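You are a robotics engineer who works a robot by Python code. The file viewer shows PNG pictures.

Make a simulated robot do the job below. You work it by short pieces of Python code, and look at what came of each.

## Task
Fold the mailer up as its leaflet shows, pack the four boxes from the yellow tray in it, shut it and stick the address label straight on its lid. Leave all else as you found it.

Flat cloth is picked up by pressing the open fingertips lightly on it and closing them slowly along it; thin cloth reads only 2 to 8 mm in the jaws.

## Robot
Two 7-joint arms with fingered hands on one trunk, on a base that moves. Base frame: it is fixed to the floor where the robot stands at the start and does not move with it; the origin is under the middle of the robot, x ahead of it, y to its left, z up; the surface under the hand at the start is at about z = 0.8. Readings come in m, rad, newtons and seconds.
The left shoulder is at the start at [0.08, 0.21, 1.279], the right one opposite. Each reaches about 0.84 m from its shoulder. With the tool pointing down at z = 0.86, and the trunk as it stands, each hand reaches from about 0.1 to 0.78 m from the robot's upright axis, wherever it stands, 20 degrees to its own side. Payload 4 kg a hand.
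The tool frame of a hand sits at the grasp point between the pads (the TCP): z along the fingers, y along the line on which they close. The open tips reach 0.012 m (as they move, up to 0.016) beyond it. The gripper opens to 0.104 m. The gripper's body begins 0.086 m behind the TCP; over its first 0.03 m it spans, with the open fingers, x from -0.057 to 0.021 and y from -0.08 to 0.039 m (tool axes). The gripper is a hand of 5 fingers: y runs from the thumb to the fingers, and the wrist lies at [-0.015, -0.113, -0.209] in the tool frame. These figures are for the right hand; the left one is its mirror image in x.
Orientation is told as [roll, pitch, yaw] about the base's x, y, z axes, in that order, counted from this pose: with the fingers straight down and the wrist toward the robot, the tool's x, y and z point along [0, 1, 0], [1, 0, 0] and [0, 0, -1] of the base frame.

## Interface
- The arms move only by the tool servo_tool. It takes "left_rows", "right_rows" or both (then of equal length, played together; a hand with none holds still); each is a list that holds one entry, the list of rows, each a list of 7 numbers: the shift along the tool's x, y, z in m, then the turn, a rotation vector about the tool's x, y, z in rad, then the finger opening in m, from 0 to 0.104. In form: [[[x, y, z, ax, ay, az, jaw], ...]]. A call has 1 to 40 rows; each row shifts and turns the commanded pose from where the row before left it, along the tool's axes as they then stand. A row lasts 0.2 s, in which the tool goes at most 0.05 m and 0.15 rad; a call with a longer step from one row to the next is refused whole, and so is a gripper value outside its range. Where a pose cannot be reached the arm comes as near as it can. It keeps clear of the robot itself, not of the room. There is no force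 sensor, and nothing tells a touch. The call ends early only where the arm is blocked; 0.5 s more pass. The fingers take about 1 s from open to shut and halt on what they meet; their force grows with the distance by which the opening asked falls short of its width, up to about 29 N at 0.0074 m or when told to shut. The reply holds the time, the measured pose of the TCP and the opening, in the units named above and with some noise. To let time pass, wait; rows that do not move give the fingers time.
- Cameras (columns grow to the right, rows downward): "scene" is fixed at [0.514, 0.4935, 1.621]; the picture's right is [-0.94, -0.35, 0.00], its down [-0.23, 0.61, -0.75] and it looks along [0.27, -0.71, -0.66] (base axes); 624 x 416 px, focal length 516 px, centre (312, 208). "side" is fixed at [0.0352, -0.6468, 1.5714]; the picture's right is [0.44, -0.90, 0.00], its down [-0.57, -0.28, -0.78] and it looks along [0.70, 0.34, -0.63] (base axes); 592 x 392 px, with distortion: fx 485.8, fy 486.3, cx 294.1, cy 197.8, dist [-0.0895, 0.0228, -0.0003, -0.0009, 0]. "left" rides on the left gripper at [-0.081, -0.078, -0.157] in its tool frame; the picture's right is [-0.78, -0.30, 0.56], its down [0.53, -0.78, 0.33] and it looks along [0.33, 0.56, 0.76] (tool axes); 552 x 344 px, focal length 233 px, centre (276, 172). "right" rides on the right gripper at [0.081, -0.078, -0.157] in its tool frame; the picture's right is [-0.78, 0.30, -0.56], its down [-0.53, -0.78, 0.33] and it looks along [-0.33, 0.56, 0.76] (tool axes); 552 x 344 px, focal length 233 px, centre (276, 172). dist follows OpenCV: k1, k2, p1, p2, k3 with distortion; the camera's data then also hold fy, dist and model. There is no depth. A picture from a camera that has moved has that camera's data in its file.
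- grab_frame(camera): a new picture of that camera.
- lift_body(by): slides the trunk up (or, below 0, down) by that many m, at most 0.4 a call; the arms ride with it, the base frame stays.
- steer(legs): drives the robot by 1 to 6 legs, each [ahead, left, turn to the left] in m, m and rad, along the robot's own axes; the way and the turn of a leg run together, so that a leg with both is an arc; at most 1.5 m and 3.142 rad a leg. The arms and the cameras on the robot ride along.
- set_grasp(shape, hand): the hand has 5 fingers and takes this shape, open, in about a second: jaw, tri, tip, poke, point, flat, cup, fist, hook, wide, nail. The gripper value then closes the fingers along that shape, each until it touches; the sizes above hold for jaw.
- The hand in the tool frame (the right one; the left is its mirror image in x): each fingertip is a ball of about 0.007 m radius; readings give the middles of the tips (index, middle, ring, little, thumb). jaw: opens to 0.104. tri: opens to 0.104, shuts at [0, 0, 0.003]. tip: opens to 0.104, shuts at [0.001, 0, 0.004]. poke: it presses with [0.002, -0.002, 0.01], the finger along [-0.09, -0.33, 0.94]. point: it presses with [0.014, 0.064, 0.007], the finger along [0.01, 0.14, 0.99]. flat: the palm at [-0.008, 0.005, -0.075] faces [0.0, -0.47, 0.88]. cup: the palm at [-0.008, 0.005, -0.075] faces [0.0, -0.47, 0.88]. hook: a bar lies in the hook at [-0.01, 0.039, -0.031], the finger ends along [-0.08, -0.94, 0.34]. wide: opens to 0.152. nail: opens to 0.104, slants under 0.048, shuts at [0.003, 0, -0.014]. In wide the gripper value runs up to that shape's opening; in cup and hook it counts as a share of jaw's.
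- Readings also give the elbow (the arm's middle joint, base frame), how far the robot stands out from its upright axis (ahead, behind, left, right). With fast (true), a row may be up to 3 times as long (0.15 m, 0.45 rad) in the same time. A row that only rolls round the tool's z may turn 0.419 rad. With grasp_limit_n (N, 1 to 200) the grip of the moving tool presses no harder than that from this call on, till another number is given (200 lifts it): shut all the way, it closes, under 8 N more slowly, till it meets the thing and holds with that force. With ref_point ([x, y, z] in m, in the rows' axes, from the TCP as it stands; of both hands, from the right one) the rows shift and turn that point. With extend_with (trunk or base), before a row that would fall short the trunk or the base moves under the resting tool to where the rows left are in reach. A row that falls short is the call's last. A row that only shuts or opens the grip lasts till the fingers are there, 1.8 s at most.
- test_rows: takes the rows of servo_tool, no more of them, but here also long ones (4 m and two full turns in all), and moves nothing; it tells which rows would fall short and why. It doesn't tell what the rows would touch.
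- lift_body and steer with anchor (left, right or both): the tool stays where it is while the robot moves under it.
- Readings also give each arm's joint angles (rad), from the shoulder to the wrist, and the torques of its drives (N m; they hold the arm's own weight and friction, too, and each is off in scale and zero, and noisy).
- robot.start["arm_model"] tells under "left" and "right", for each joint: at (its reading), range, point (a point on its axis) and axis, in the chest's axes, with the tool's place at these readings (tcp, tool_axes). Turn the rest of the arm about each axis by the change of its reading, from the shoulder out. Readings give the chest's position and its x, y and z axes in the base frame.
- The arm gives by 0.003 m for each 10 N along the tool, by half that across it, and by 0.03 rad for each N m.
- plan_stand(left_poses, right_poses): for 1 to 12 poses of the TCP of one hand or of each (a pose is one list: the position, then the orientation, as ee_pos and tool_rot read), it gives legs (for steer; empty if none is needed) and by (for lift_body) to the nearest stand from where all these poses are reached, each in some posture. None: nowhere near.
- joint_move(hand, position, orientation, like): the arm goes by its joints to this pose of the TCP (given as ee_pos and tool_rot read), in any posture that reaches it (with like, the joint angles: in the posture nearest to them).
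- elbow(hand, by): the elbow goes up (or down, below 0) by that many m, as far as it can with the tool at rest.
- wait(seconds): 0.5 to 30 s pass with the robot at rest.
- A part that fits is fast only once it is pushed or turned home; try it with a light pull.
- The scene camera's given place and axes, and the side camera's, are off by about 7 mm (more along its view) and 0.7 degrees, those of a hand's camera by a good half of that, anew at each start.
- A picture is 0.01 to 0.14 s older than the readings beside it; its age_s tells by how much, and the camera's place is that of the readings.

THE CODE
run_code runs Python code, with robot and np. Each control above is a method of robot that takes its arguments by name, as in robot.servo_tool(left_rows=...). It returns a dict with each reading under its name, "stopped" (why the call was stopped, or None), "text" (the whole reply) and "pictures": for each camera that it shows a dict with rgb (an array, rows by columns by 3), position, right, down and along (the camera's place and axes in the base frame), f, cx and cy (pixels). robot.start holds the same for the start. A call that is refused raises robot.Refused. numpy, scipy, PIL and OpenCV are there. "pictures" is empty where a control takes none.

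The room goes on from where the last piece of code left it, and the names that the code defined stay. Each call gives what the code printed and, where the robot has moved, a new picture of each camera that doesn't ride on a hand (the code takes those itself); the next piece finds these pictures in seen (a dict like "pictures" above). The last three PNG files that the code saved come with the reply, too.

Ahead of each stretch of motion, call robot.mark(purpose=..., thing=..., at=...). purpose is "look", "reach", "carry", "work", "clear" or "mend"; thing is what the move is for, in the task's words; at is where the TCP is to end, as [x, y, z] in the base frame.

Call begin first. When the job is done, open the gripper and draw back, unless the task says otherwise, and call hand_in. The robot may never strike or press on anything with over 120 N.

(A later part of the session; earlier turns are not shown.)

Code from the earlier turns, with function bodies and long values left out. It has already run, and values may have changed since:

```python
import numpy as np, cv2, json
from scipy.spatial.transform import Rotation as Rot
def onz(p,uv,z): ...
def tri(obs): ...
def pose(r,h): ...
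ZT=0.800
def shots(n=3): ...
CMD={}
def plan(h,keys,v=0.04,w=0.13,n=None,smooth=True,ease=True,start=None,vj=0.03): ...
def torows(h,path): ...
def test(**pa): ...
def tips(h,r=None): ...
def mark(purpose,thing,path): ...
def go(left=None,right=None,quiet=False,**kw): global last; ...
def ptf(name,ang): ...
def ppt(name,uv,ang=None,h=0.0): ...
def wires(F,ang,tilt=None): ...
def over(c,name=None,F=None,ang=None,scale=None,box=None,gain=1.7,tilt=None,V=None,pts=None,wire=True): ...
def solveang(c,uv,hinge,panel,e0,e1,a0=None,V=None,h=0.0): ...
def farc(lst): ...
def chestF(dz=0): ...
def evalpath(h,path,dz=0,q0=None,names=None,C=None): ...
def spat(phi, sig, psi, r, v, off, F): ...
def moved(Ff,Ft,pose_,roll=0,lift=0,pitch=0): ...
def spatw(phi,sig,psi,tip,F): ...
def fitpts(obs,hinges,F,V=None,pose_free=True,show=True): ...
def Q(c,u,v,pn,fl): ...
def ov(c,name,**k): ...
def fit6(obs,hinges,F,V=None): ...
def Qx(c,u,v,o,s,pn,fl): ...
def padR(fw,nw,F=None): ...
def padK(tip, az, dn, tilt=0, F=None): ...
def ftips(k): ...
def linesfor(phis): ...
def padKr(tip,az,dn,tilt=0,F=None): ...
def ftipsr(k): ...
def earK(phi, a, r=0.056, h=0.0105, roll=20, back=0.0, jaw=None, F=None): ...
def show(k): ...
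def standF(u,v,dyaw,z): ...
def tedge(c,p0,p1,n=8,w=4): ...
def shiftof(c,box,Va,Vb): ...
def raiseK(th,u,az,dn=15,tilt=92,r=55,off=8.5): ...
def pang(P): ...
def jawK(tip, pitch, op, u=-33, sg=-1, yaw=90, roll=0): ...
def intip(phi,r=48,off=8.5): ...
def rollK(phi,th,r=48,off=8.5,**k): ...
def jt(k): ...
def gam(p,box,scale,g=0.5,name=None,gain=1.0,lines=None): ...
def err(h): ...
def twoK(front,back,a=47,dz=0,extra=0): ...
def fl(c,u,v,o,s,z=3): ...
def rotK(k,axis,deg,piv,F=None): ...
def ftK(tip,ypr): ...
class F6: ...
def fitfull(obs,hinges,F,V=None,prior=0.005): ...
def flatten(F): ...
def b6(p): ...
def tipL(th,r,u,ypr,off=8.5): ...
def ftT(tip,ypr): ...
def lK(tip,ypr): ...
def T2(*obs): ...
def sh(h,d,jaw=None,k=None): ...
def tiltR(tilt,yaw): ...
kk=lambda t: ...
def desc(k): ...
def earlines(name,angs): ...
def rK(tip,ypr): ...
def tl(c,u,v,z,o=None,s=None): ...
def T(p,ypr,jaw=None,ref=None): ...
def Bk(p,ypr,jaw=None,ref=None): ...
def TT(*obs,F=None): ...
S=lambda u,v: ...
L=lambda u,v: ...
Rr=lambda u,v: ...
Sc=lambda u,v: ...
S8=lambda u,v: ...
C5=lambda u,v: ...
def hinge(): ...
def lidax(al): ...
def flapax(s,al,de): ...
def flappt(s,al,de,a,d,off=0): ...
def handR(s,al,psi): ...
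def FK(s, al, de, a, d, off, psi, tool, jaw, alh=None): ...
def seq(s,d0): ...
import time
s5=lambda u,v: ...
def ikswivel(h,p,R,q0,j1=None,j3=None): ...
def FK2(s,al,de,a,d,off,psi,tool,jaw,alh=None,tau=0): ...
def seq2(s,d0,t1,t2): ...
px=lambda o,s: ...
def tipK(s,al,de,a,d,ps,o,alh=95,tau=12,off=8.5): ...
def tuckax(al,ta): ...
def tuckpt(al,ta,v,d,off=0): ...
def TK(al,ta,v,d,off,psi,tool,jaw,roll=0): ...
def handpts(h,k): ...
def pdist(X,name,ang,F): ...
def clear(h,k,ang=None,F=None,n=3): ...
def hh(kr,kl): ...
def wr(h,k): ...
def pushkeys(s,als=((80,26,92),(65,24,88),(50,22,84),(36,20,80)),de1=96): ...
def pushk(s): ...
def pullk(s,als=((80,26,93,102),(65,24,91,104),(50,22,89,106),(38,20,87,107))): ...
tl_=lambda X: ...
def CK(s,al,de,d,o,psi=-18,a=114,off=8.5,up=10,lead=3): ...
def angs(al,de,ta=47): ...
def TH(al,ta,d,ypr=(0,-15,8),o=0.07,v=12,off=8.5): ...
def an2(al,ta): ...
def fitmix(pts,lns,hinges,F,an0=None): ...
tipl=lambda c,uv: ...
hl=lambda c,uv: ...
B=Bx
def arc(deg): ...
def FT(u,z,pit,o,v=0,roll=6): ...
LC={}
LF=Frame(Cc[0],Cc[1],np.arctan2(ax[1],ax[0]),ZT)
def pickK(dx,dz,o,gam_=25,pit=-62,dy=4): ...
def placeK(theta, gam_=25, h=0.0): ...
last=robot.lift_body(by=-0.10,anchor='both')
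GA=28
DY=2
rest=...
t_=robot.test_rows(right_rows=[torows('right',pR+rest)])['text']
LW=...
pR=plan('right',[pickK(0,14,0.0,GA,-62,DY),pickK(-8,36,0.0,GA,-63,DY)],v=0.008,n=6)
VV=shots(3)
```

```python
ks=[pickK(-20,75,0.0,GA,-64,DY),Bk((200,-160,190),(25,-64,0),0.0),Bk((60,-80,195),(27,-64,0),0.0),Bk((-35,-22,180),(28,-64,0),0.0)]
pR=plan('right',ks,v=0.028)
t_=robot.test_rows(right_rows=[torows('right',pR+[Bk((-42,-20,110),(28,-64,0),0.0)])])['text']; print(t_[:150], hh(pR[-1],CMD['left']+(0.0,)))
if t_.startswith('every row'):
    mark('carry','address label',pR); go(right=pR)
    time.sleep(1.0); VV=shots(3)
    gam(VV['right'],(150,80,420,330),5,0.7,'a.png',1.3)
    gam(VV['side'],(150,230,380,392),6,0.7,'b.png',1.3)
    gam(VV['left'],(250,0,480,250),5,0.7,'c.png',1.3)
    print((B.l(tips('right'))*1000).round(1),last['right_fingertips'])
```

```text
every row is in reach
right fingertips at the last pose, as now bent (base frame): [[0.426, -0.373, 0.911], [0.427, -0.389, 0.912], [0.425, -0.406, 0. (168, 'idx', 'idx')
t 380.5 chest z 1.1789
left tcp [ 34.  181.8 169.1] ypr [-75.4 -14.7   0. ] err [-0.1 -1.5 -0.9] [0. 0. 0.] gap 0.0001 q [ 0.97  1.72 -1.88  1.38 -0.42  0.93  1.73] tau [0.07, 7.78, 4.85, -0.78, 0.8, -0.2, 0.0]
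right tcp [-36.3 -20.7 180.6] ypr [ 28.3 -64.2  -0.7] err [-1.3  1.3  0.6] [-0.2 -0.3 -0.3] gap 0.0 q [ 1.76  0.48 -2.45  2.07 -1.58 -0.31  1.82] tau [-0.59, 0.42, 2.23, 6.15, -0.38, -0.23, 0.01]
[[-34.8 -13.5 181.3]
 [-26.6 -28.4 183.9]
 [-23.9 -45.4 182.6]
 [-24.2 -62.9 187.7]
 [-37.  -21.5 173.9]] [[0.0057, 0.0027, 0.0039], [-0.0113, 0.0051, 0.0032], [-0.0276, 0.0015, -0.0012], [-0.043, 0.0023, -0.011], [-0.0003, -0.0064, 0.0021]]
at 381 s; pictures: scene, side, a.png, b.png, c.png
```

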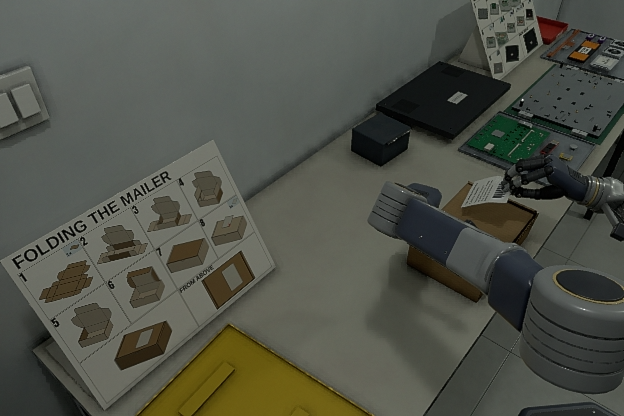

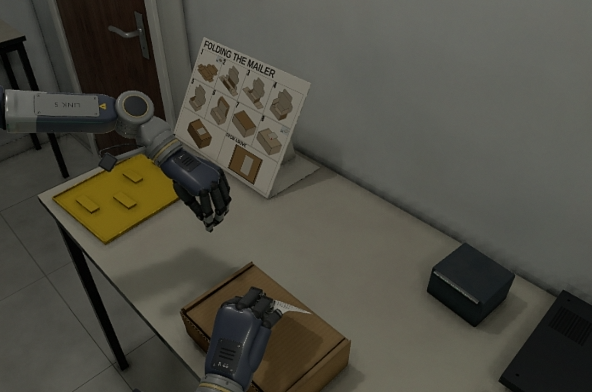

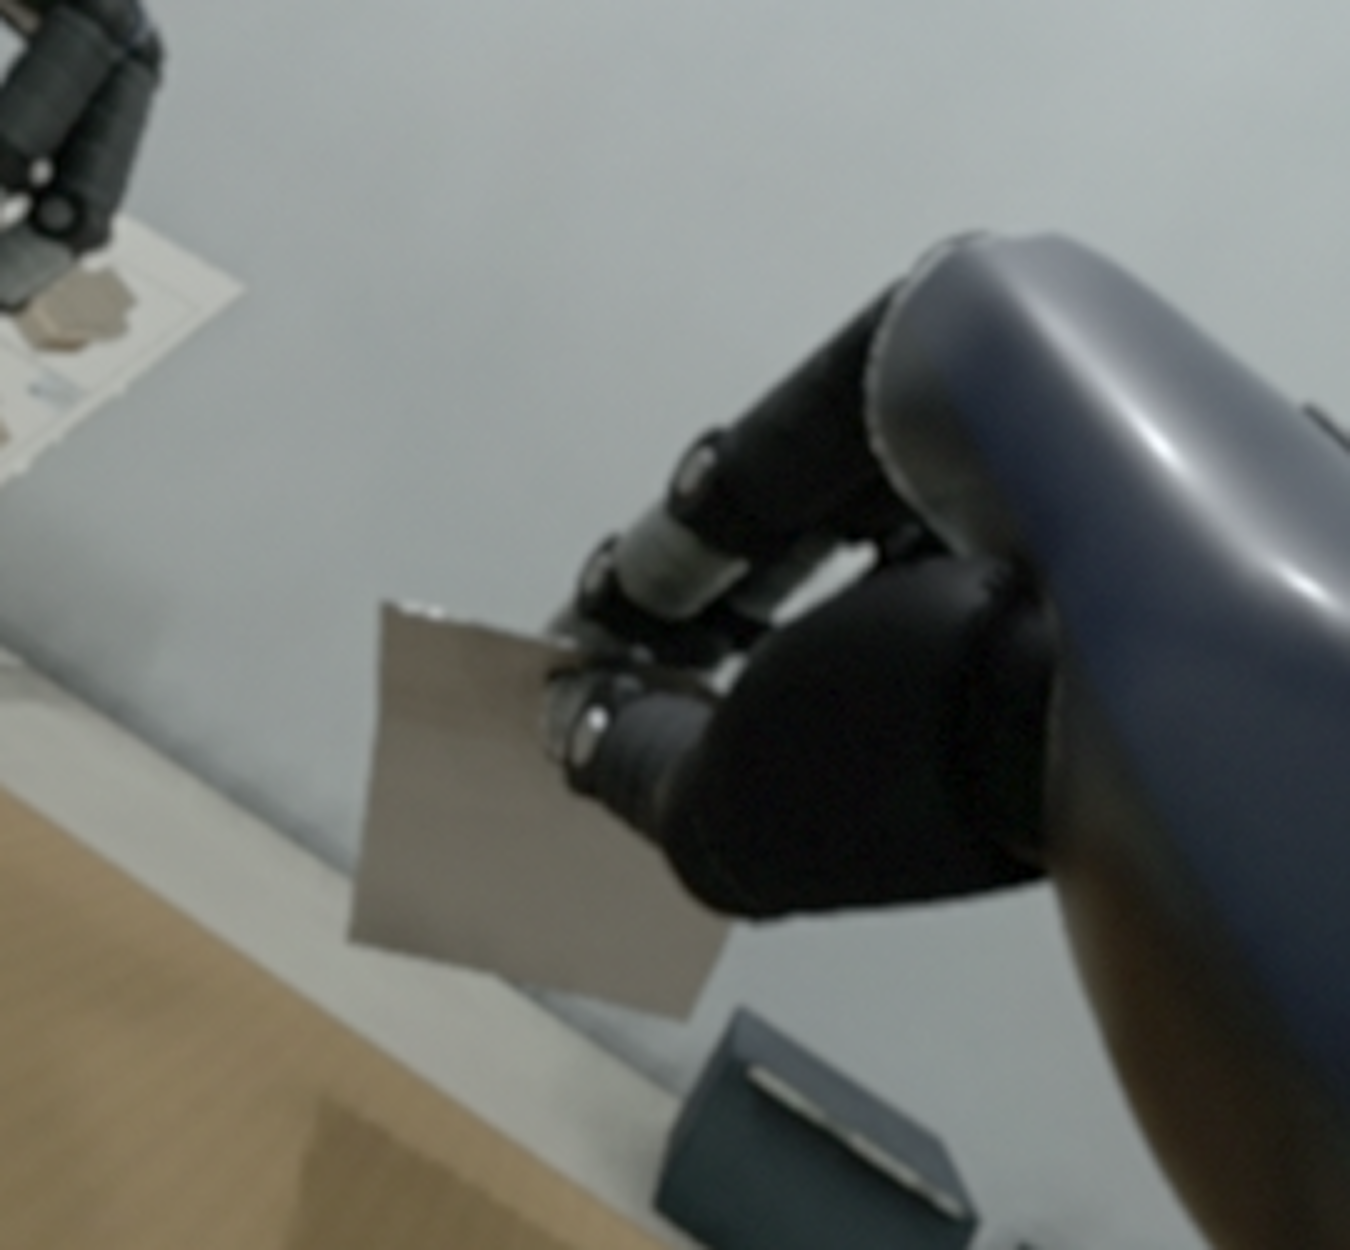

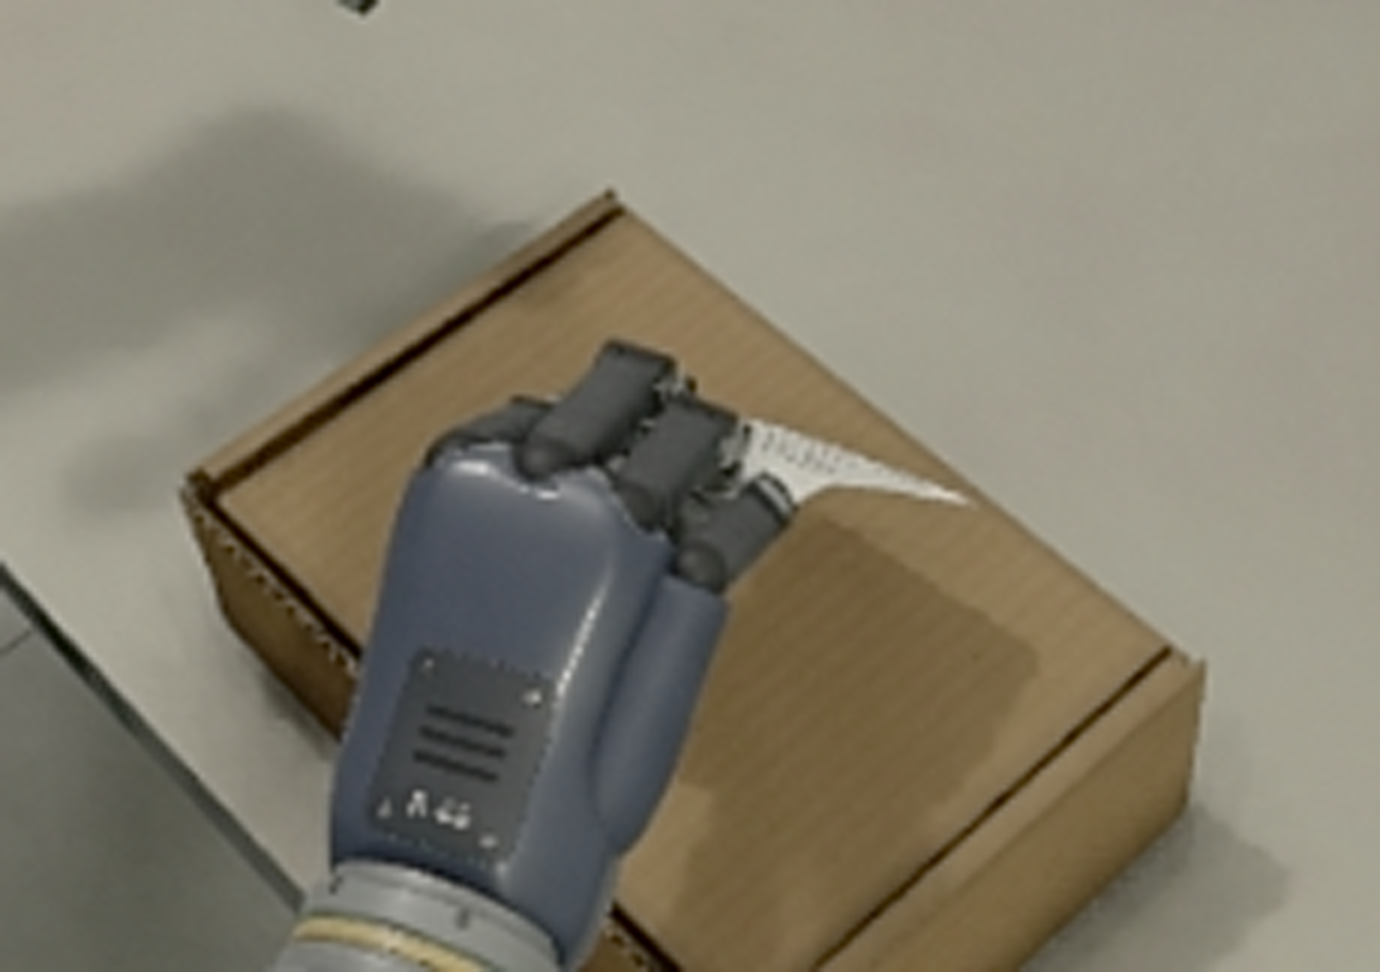

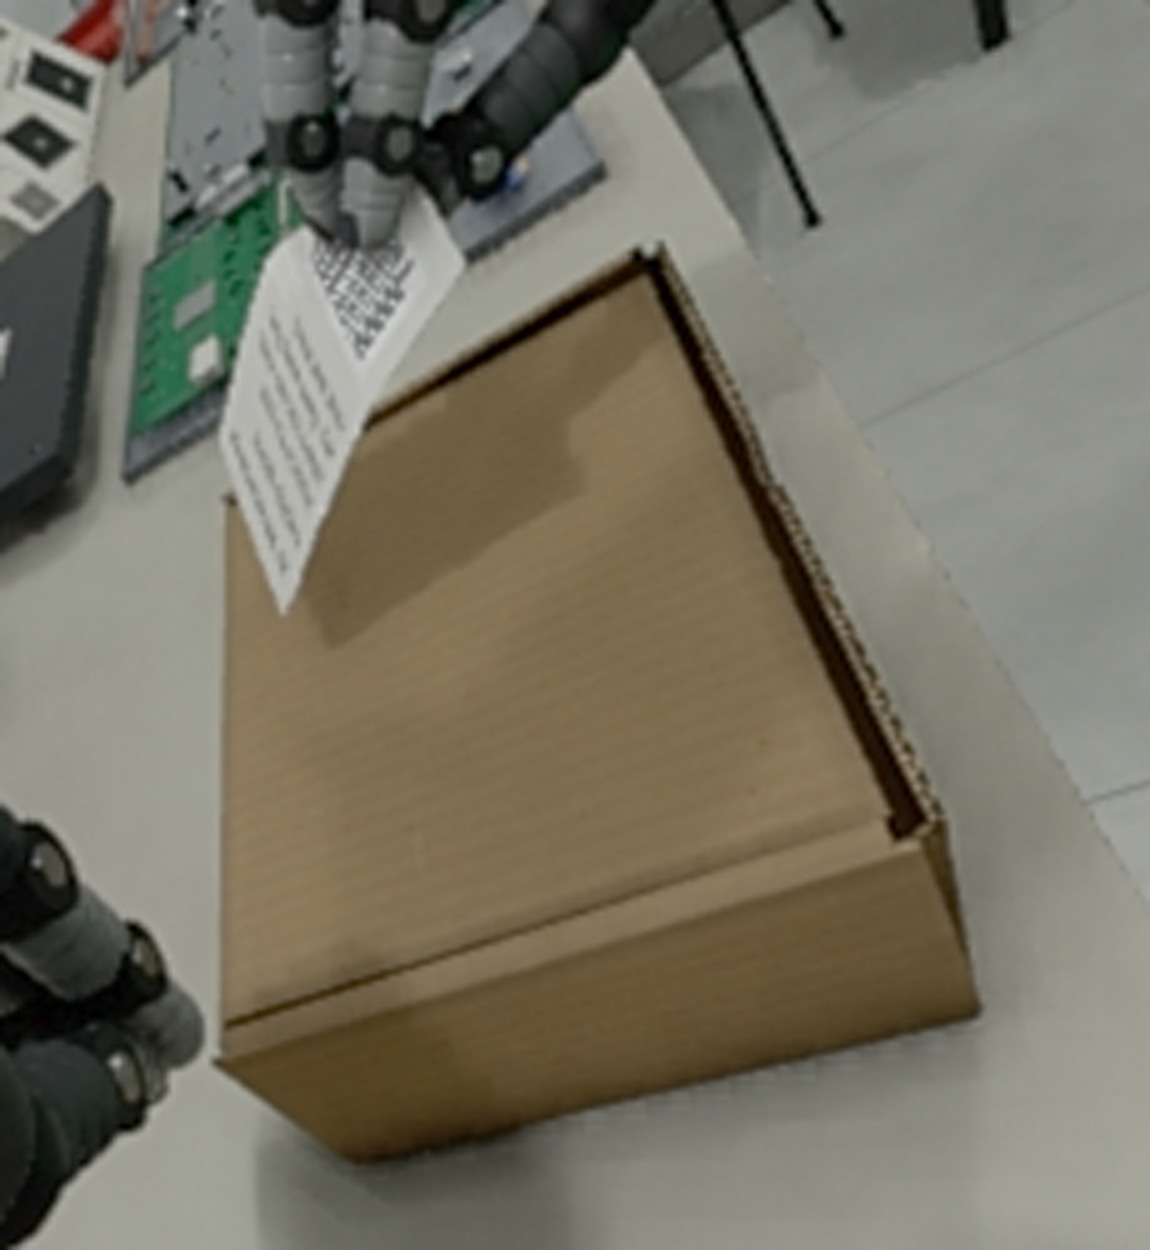

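```python
VV=shots(5)
gam(VV['scene'],(435,160,545,240),12,0.6,'a.png',1.5)
r5=px((150,80),5); l5=px((250,0),5); s6=px((150,230),6)
for n,o in {'FL':[(VV['right'],r5(381,602)),(VV['left'],l5(467,265))],'BL':[(VV['right'],r5(349,940)),(VV['left'],l5(284,615))],'BR':[(VV['right'],r5(687,1022)),(VV['left'],l5(219,432)),(VV['side'],s6(972,501))]}.items():
    X,e=tri(o); print(n,(B.l(X)*1000).round(1),np.round(np.array(e)*1000,1))
W=wires(B,an2(-1,88))
gam(VV['side'],(170,250,365,392),7,0.7,'b.png',1.3)
gam(VV['left'],(280,35,460,245),6,0.7,'c.png',1.3)
```

```text
FL [-50.4  12.3 172.5] [0.1 0.1]
BL [ 38.    1.5 105.2] [0.4 0.4]
BR [ 45.7 -69.7 128.6] [1.1 0.9 0.5]
at 381 s; pictures: a.png, b.png, c.png
```

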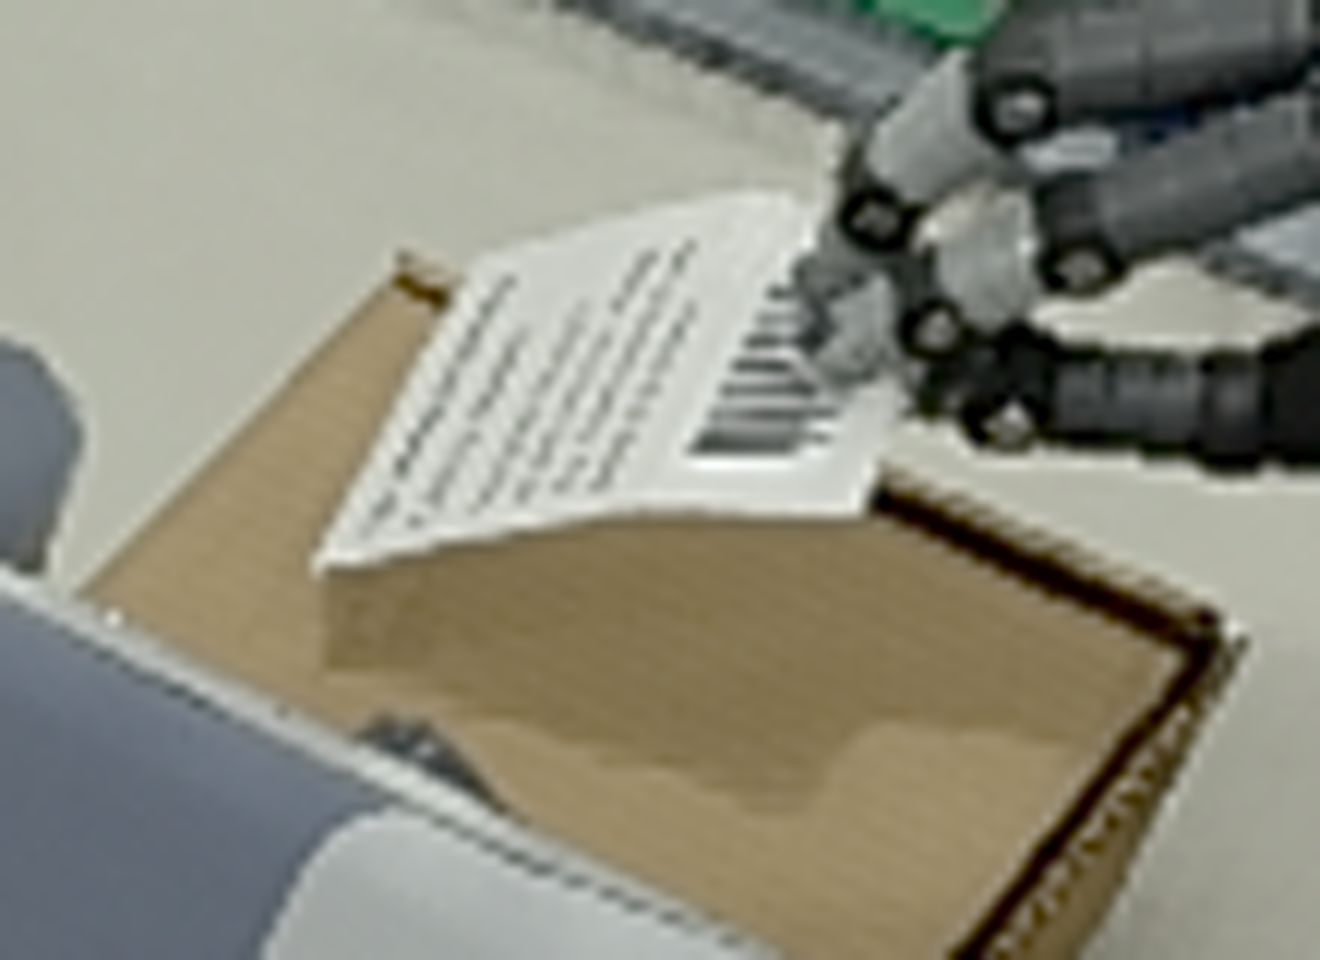

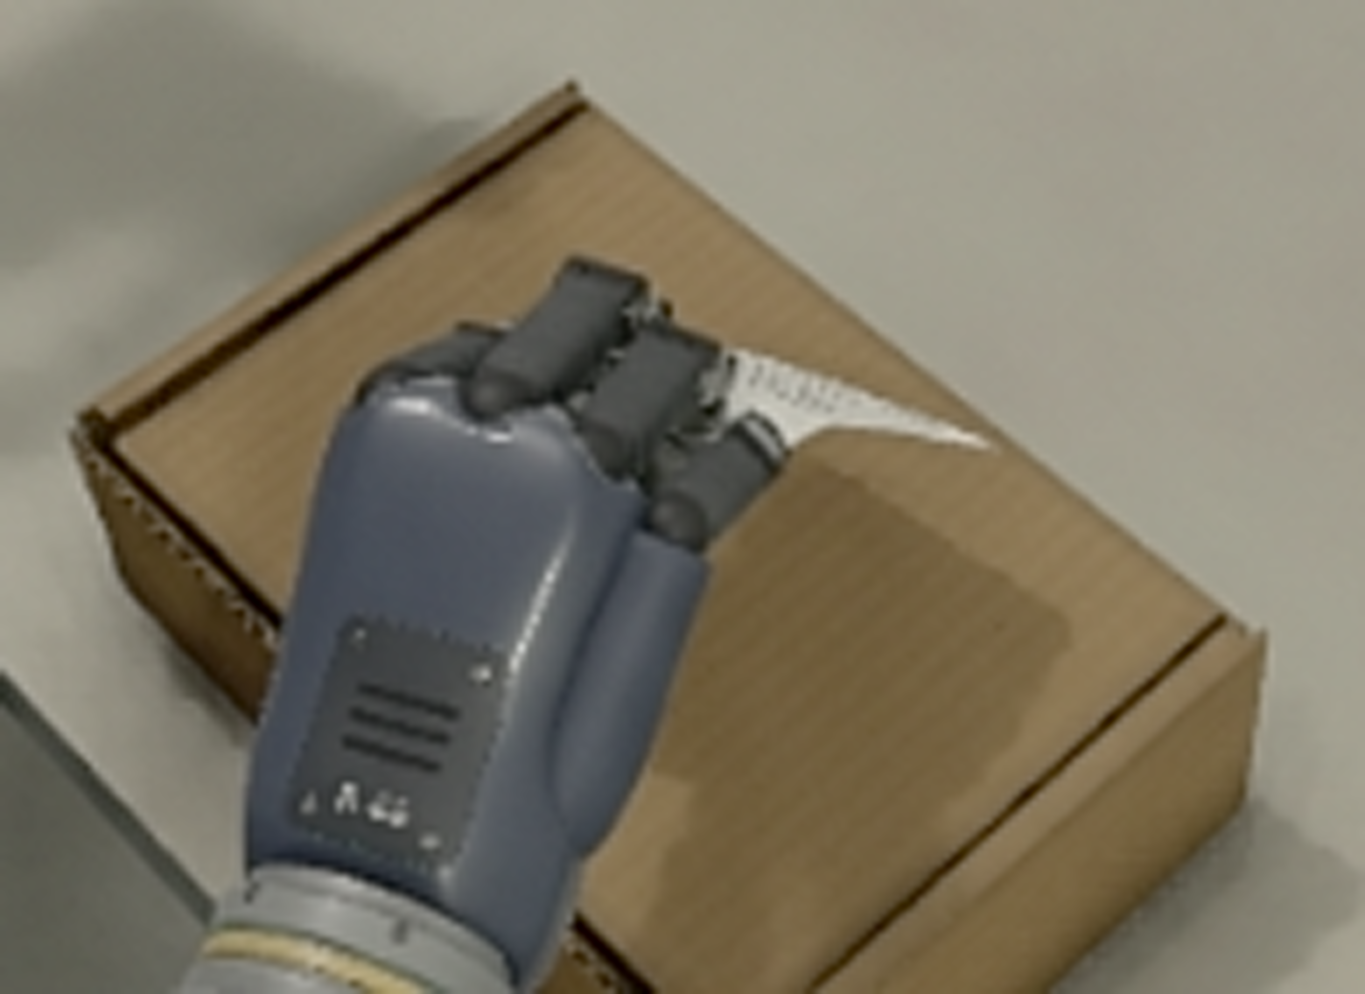

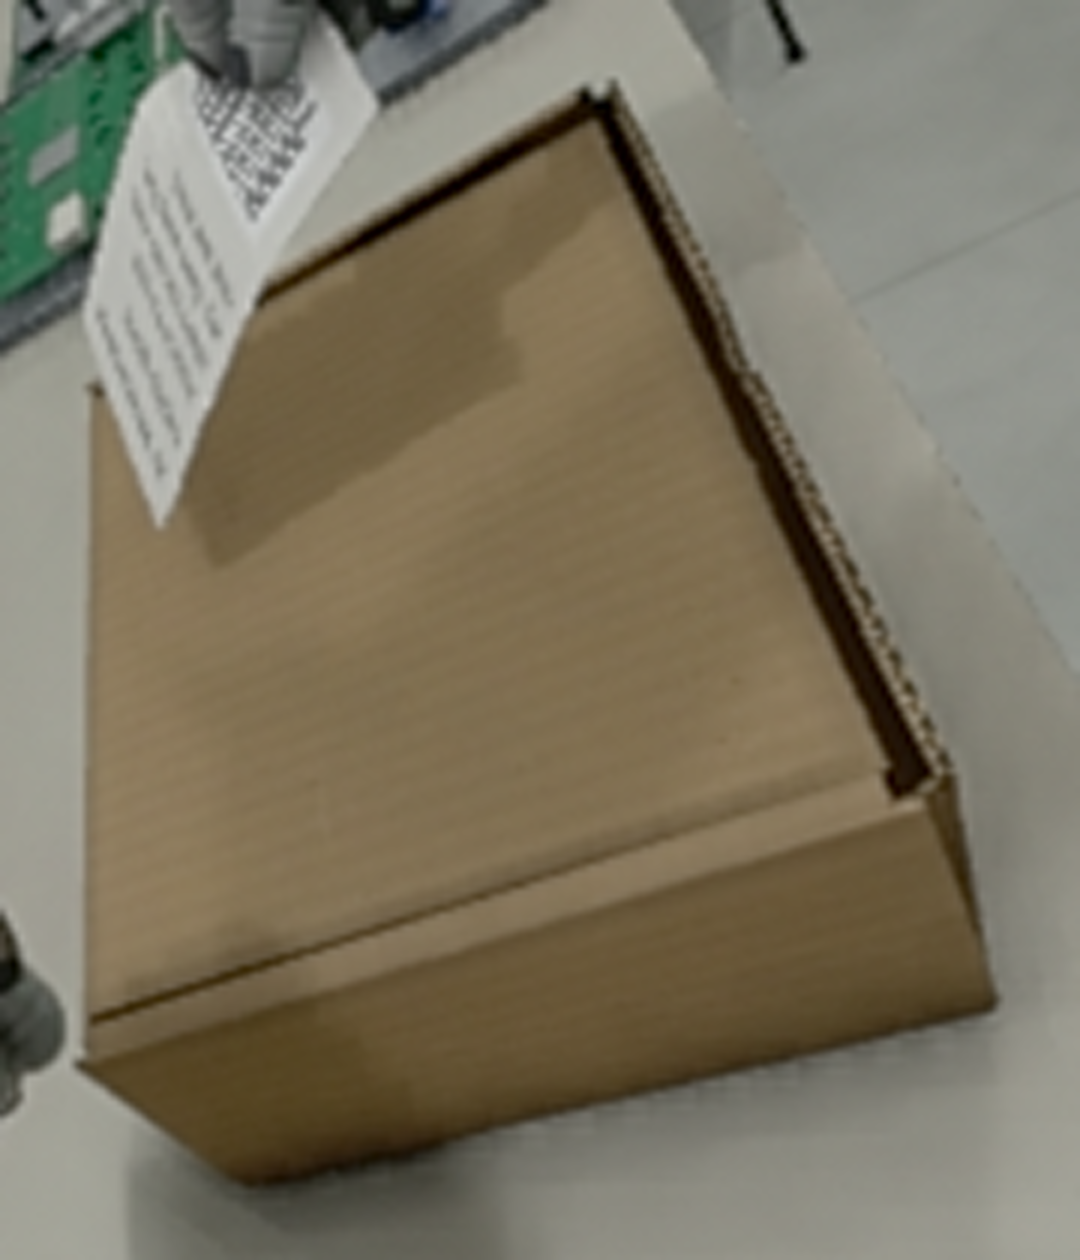

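```python
s7=px((170,250),7); l6=px((280,35),6); c12=px((435,160),12)
lid={'BL':[(VV['side'],s7(588,106)),(VV['left'],l6(90,1020))],'FL':[(VV['side'],s7(111,446)),(VV['left'],l6(887,767))],'BR':[(VV['side'],s7(1222,616)),(VV['left'],l6(95,397)),(VV['scene'],c12(394,290))],'FR':[(VV['left'],l6(597,122)),(VV['scene'],c12(1188,660))]}
for n,o in lid.items():
    X,e=tri(o); print(n,(B.l(X)*1000).round(1),np.round(np.array(e)*1000,1),[ (B.l(onz(p_,uv,ZT+0.077))*1000).round(1)[:2].tolist() for p_,uv in o])
lab={'FL':[(VV['right'],r5(381,602)),(VV['left'],l5(467,265)),(VV['scene'],c12(868,513))],'BL':[(VV['right'],r5(349,940)),(VV['left'],l5(284,615)),(VV['scene'],c12(312,572))],'BR':[(VV['right'],r5(687,1022)),(VV['left'],l5(219,432)),(VV['side'],s6(972,501)),(VV['scene'],c12(470,262))]}
LP={}
for n,o in lab.items():
    X,e=tri(o); LP[n]=B.l(X)*1000; print(n,LP[n].round(1),np.round(np.array(e)*1000,1))
```

```text
BL [ 77.3 115.1  76.8] [0.6 0.6] [[77.8, 115.2], [76.5, 115.4]]
FL [-82.1 113.7  73. ] [0.3 0.3] [[-83.7, 110.8], [-81.7, 116.4]]
BR [  77.2 -116.6   76.8] [0.5 0.8 0.9] [[77.7, -116.7], [76.9, -117.4], [76.8, -114.8]]
FR [ -81.9 -117.4   70.6] [0.1 0.1] [[-81.8, -106.6], [-83.4, -109.2]]
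FL [-51.   11.8 172.7] [0.2 0.8 0.8]
BL [ 38.1   1.8 104.8] [0.8 0.3 0.8]
BR [ 46.7 -69.2 127.8] [0.2 2.3 0.1 2.2]
at 381 s; pictures: none, as the robot has not moved
```

```python
TGT=np.array([54.0,-20.6,77.3]); TY=0.25
def labmove(LP,theta,h,k0=None,du=0):
    k0=k0 or pose(last,'right')
    e2=LP['BL']-LP['BR']; e2/=np.linalg.norm(e2); c=LP['BL']-LP['FL']; c-=e2*(c@e2); c/=np.linalg.norm(c); M=(LP['BL']+LP['BR'])/2
    A0=np.column_stack([c,e2,np.cross(c,e2)]); A1=Rot.from_euler('yz',[theta,TY],degrees=True).as_matrix(); Rr=A1@A0.T
    p=B.l(k0[0])*1000; p1=TGT+[du,0,h]+Rr@(p-M); return (B.w(p1/1000),B.R@Rr@B.R.T@k0[1],0.0)
an0=an2(-1.3,88)
for th,h in ((28,12),(28,0),(22,0),(16,0)):
    k=labmove(LP,th,h); print(th,h,desc(k)[:2],wr('right',k),clear('right',k,an0))
ks=[labmove(LP,28,14),labmove(LP,26,0),labmove(LP,16,0)]
test(right=plan('right',ks,v=0.015,w=0.07))
evalpath('right',ks,q0=np.array(last['right_joint angles']))
for ypr in ((-80,-12,0),(-70,-10,0)):
    kl=lK((20,-28,84),ypr); print(desc(kl),hh(ks[-1],kl),hh(ks[1],kl)); test(left=plan('left',[lK((25,0,130),ypr),kl]))
```

```text
28 12 ([-34.3, -19.3, 141.3], [-28.8, -75.2, 54.3]) [-239.0, -111.0, 60.0] [(36, 'front', 'wrist'), (39, 'lid', 'thb'), (39, 'tuck', 'thb')]
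28 0 ([-34.3, -19.3, 129.3], [-28.8, -75.2, 54.3]) [-239.0, -111.0, 48.0] [(24, 'front', 'thb'), (27, 'lid', 'thb'), (27, 'tuck', 'thb')]
22 0 ([-39.3, -19.4, 119.8], [-45.5, -80.0, 71.3]) [-234.0, -111.0, 18.0] [(9, 'front', 'thb'), (13, 'lid', 'thb'), (13, 'tuck', 'thb')]
16 0 ([-43.2, -19.4, 109.8], [-81.8, -82.8, 108.0]) [-226.0, -111.0, -12.0] [(-6, 'front', 'thb'), (0, 'lid', 'thb'), (0, 'tuck', 'thb')]
right 11 every row is in reach
0     err 0.000 0.00 marg 0.21 j3 [ 0.95  0.71 -2.36  1.67 -1.73 -1.31  2.43] elb [ 0.19 -0.38 -0.22] wr [ 0.25 -0.11 -0.32] wr_h 0.062
1     err 0.000 0.00 marg 0.20 j3 [ 0.93  0.68 -2.37  1.58 -1.78 -1.37  2.49] elb [ 0.19 -0.38 -0.22] wr [ 0.25 -0.11 -0.34] wr_h 0.037
2     err 0.000 0.00 marg 0.24 j3 [ 0.85  0.61 -2.32  1.35 -1.96 -1.52  2.59] elb [ 0.19 -0.36 -0.24] wr [ 0.26 -0.11 -0.39] wr_h -0.013
([24.6, -19.4, 86.5], [-80.0, -12.0, 0.0], 0.0, [[15.0, -29.0, 84.0], [23.0, -12.0, 83.0]]) (34, 'rng', 'idx') (25, 'rng', 'idx')
left 7 every row is in reach
([23.0, -18.8, 86.7], [-70.0, -10.0, -0.0], 0.0, [[15.0, -30.0, 84.0], [20.0, -12.0, 83.0]]) (37, 'rng', 'idx') (28, 'rng', 'idx')
left 7 every row is in reach
at 381 s; pictures: scene, side
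```

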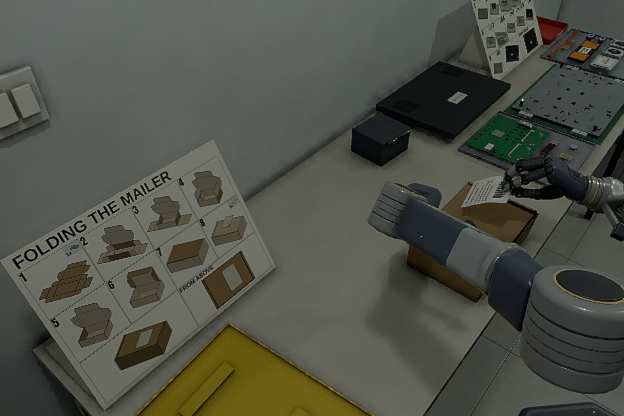

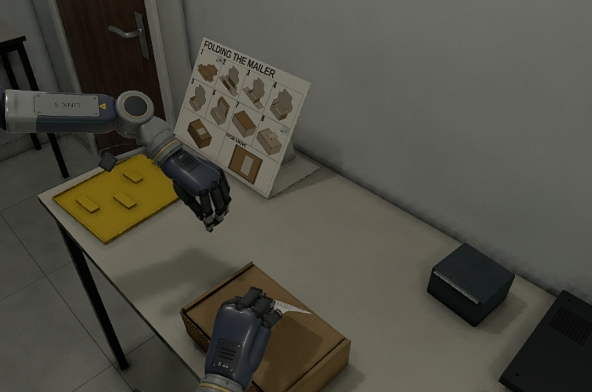

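```python
kh=labmove(LP,30,10); print(desc(kh),wr('right',kh))
pR=plan('right',[kh],v=0.012,w=0.07)
mark('carry','address label',pR); go(right=pR)
time.sleep(1.2); VV=shots(5)
def tgtw(z=77.3): return [B.w(np.array([[54,17.8,z],[54,-59,z],[-61,-59.5,z-3],[-61,17.3,z-3],[54,17.8,z]])/1000)]
gam(VV['right'],(150,100,380,320),6,0.7,'a.png',1.3,lines=tgtw())
gam(VV['left'],(280,35,460,245),6,0.7,'b.png',1.3,lines=tgtw())
gam(VV['scene'],(435,170,545,250),12,0.6,'c.png',1.5,lines=tgtw())
```

```text
([-32.5, -19.3, 142.4], [-25.5, -73.4, 50.8], 0.0, [[-23.0, -28.0, 146.0], [-33.0, -17.0, 134.0]]) [-240.0, -111.0, 68.0]
t 382.5 chest z 1.1775
left tcp [ 33.8 181.9 169.2] ypr [-75.4 -14.7   0. ] err [-0.2 -1.5 -0.8] [0. 0. 0.] gap 0.0001 q [ 0.97  1.72 -1.88  1.38 -0.42  0.93  1.73] tau [0.6, 7.29, 4.96, -0.27, 0.8, -0.27, -0.03]
right tcp [-33.1 -20.5 141.2] ypr [-25.3 -73.9  50.5] err [-0.7 -1.2 -1.2] [-0.3 -0.3 -0.1] gap 0.0 q [ 1.37  0.49 -2.42  1.7  -2.03 -0.99  2.51] tau [-0.06, 1.84, 2.22, 6.27, -0.73, -0.62, -0.04]
at 382 s; pictures: scene, side, a.png, b.png, c.png
```

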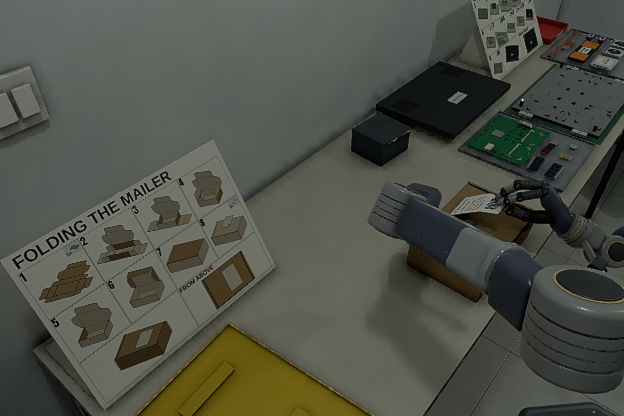

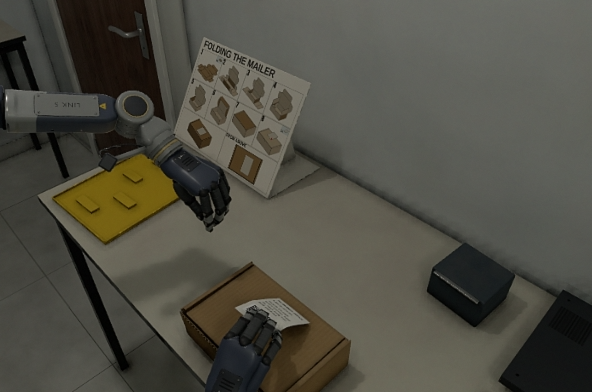

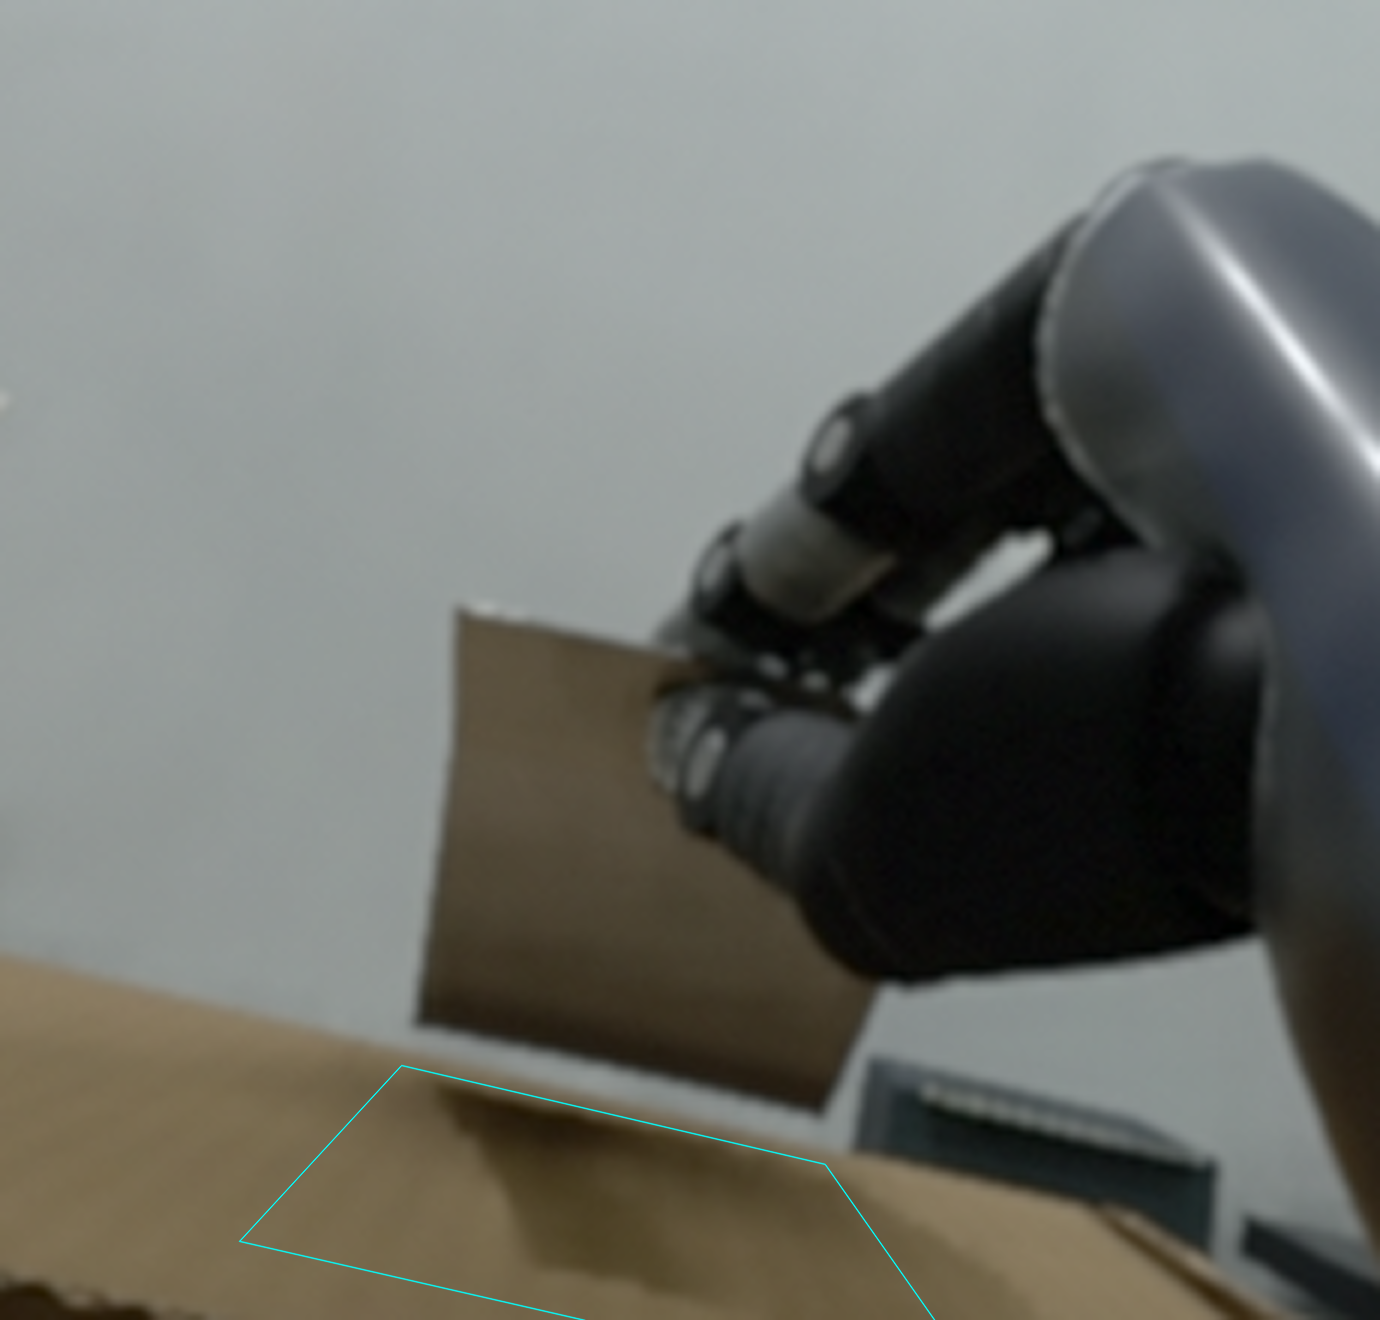

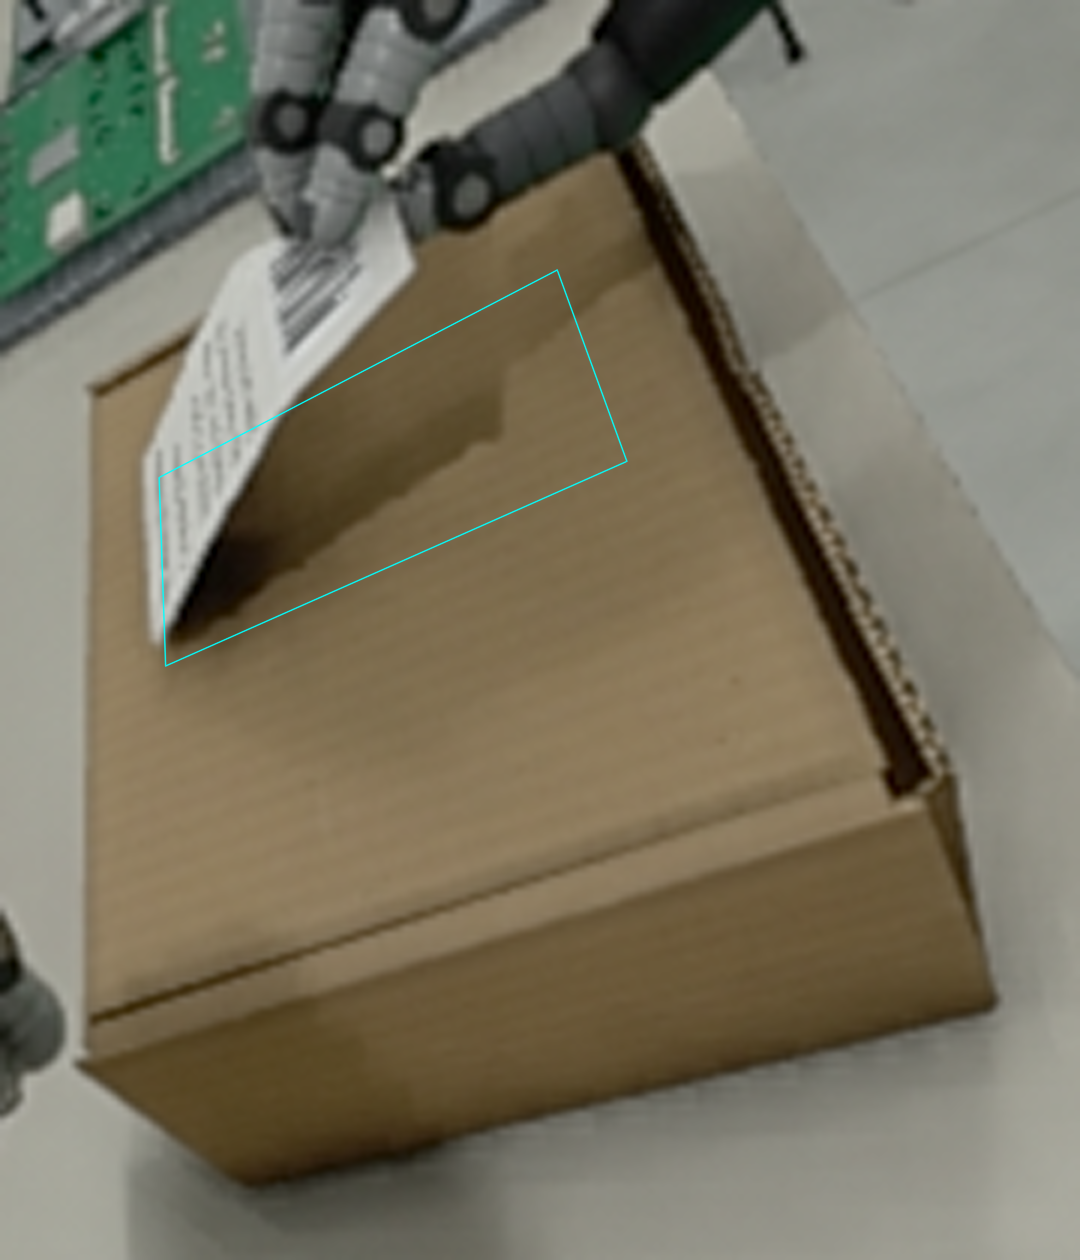

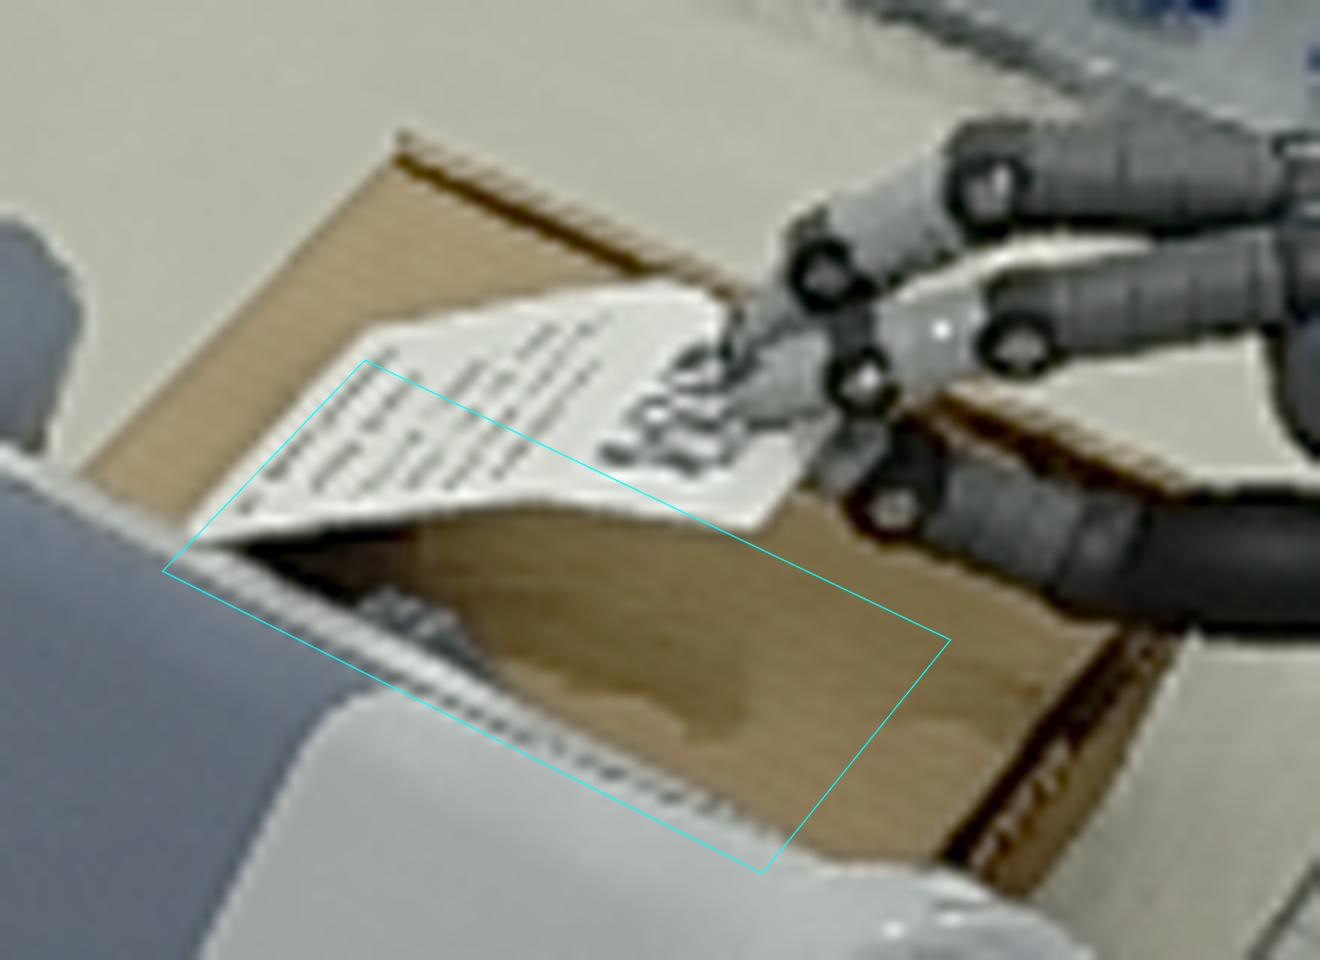

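```python
gam(VV['side'],(220,285,330,345),12,0.7,'a.png',1.3,lines=tgtw())
r6=px((150,100),6); c12b=px((435,170),12)
lab={'FL':[(VV['right'],r6(455,606)),(VV['left'],l6(417,266)),(VV['scene'],c12b(756,528))],'BL':[(VV['right'],r6(415,1024)),(VV['left'],l6(156,650))],'BR':[(VV['right'],r6(821,1115)),(VV['left'],l6(143,455)),(VV['scene'],c12b(365,325))]}
for n,o in lab.items():
    X,e=tri(o); LP[n]=B.l(X)*1000; print(n,LP[n].round(1),np.round(np.array(e)*1000,1))
```

```text
FL [-43.1  17.3 142.5] [0.6 0.6 0.5]
BL [53.  17.6 83.9] [0.5 0.5]
BR [ 54.2 -57.6  85.9] [1.4 1.5 0.9]
at 382 s; pictures: a.png
```

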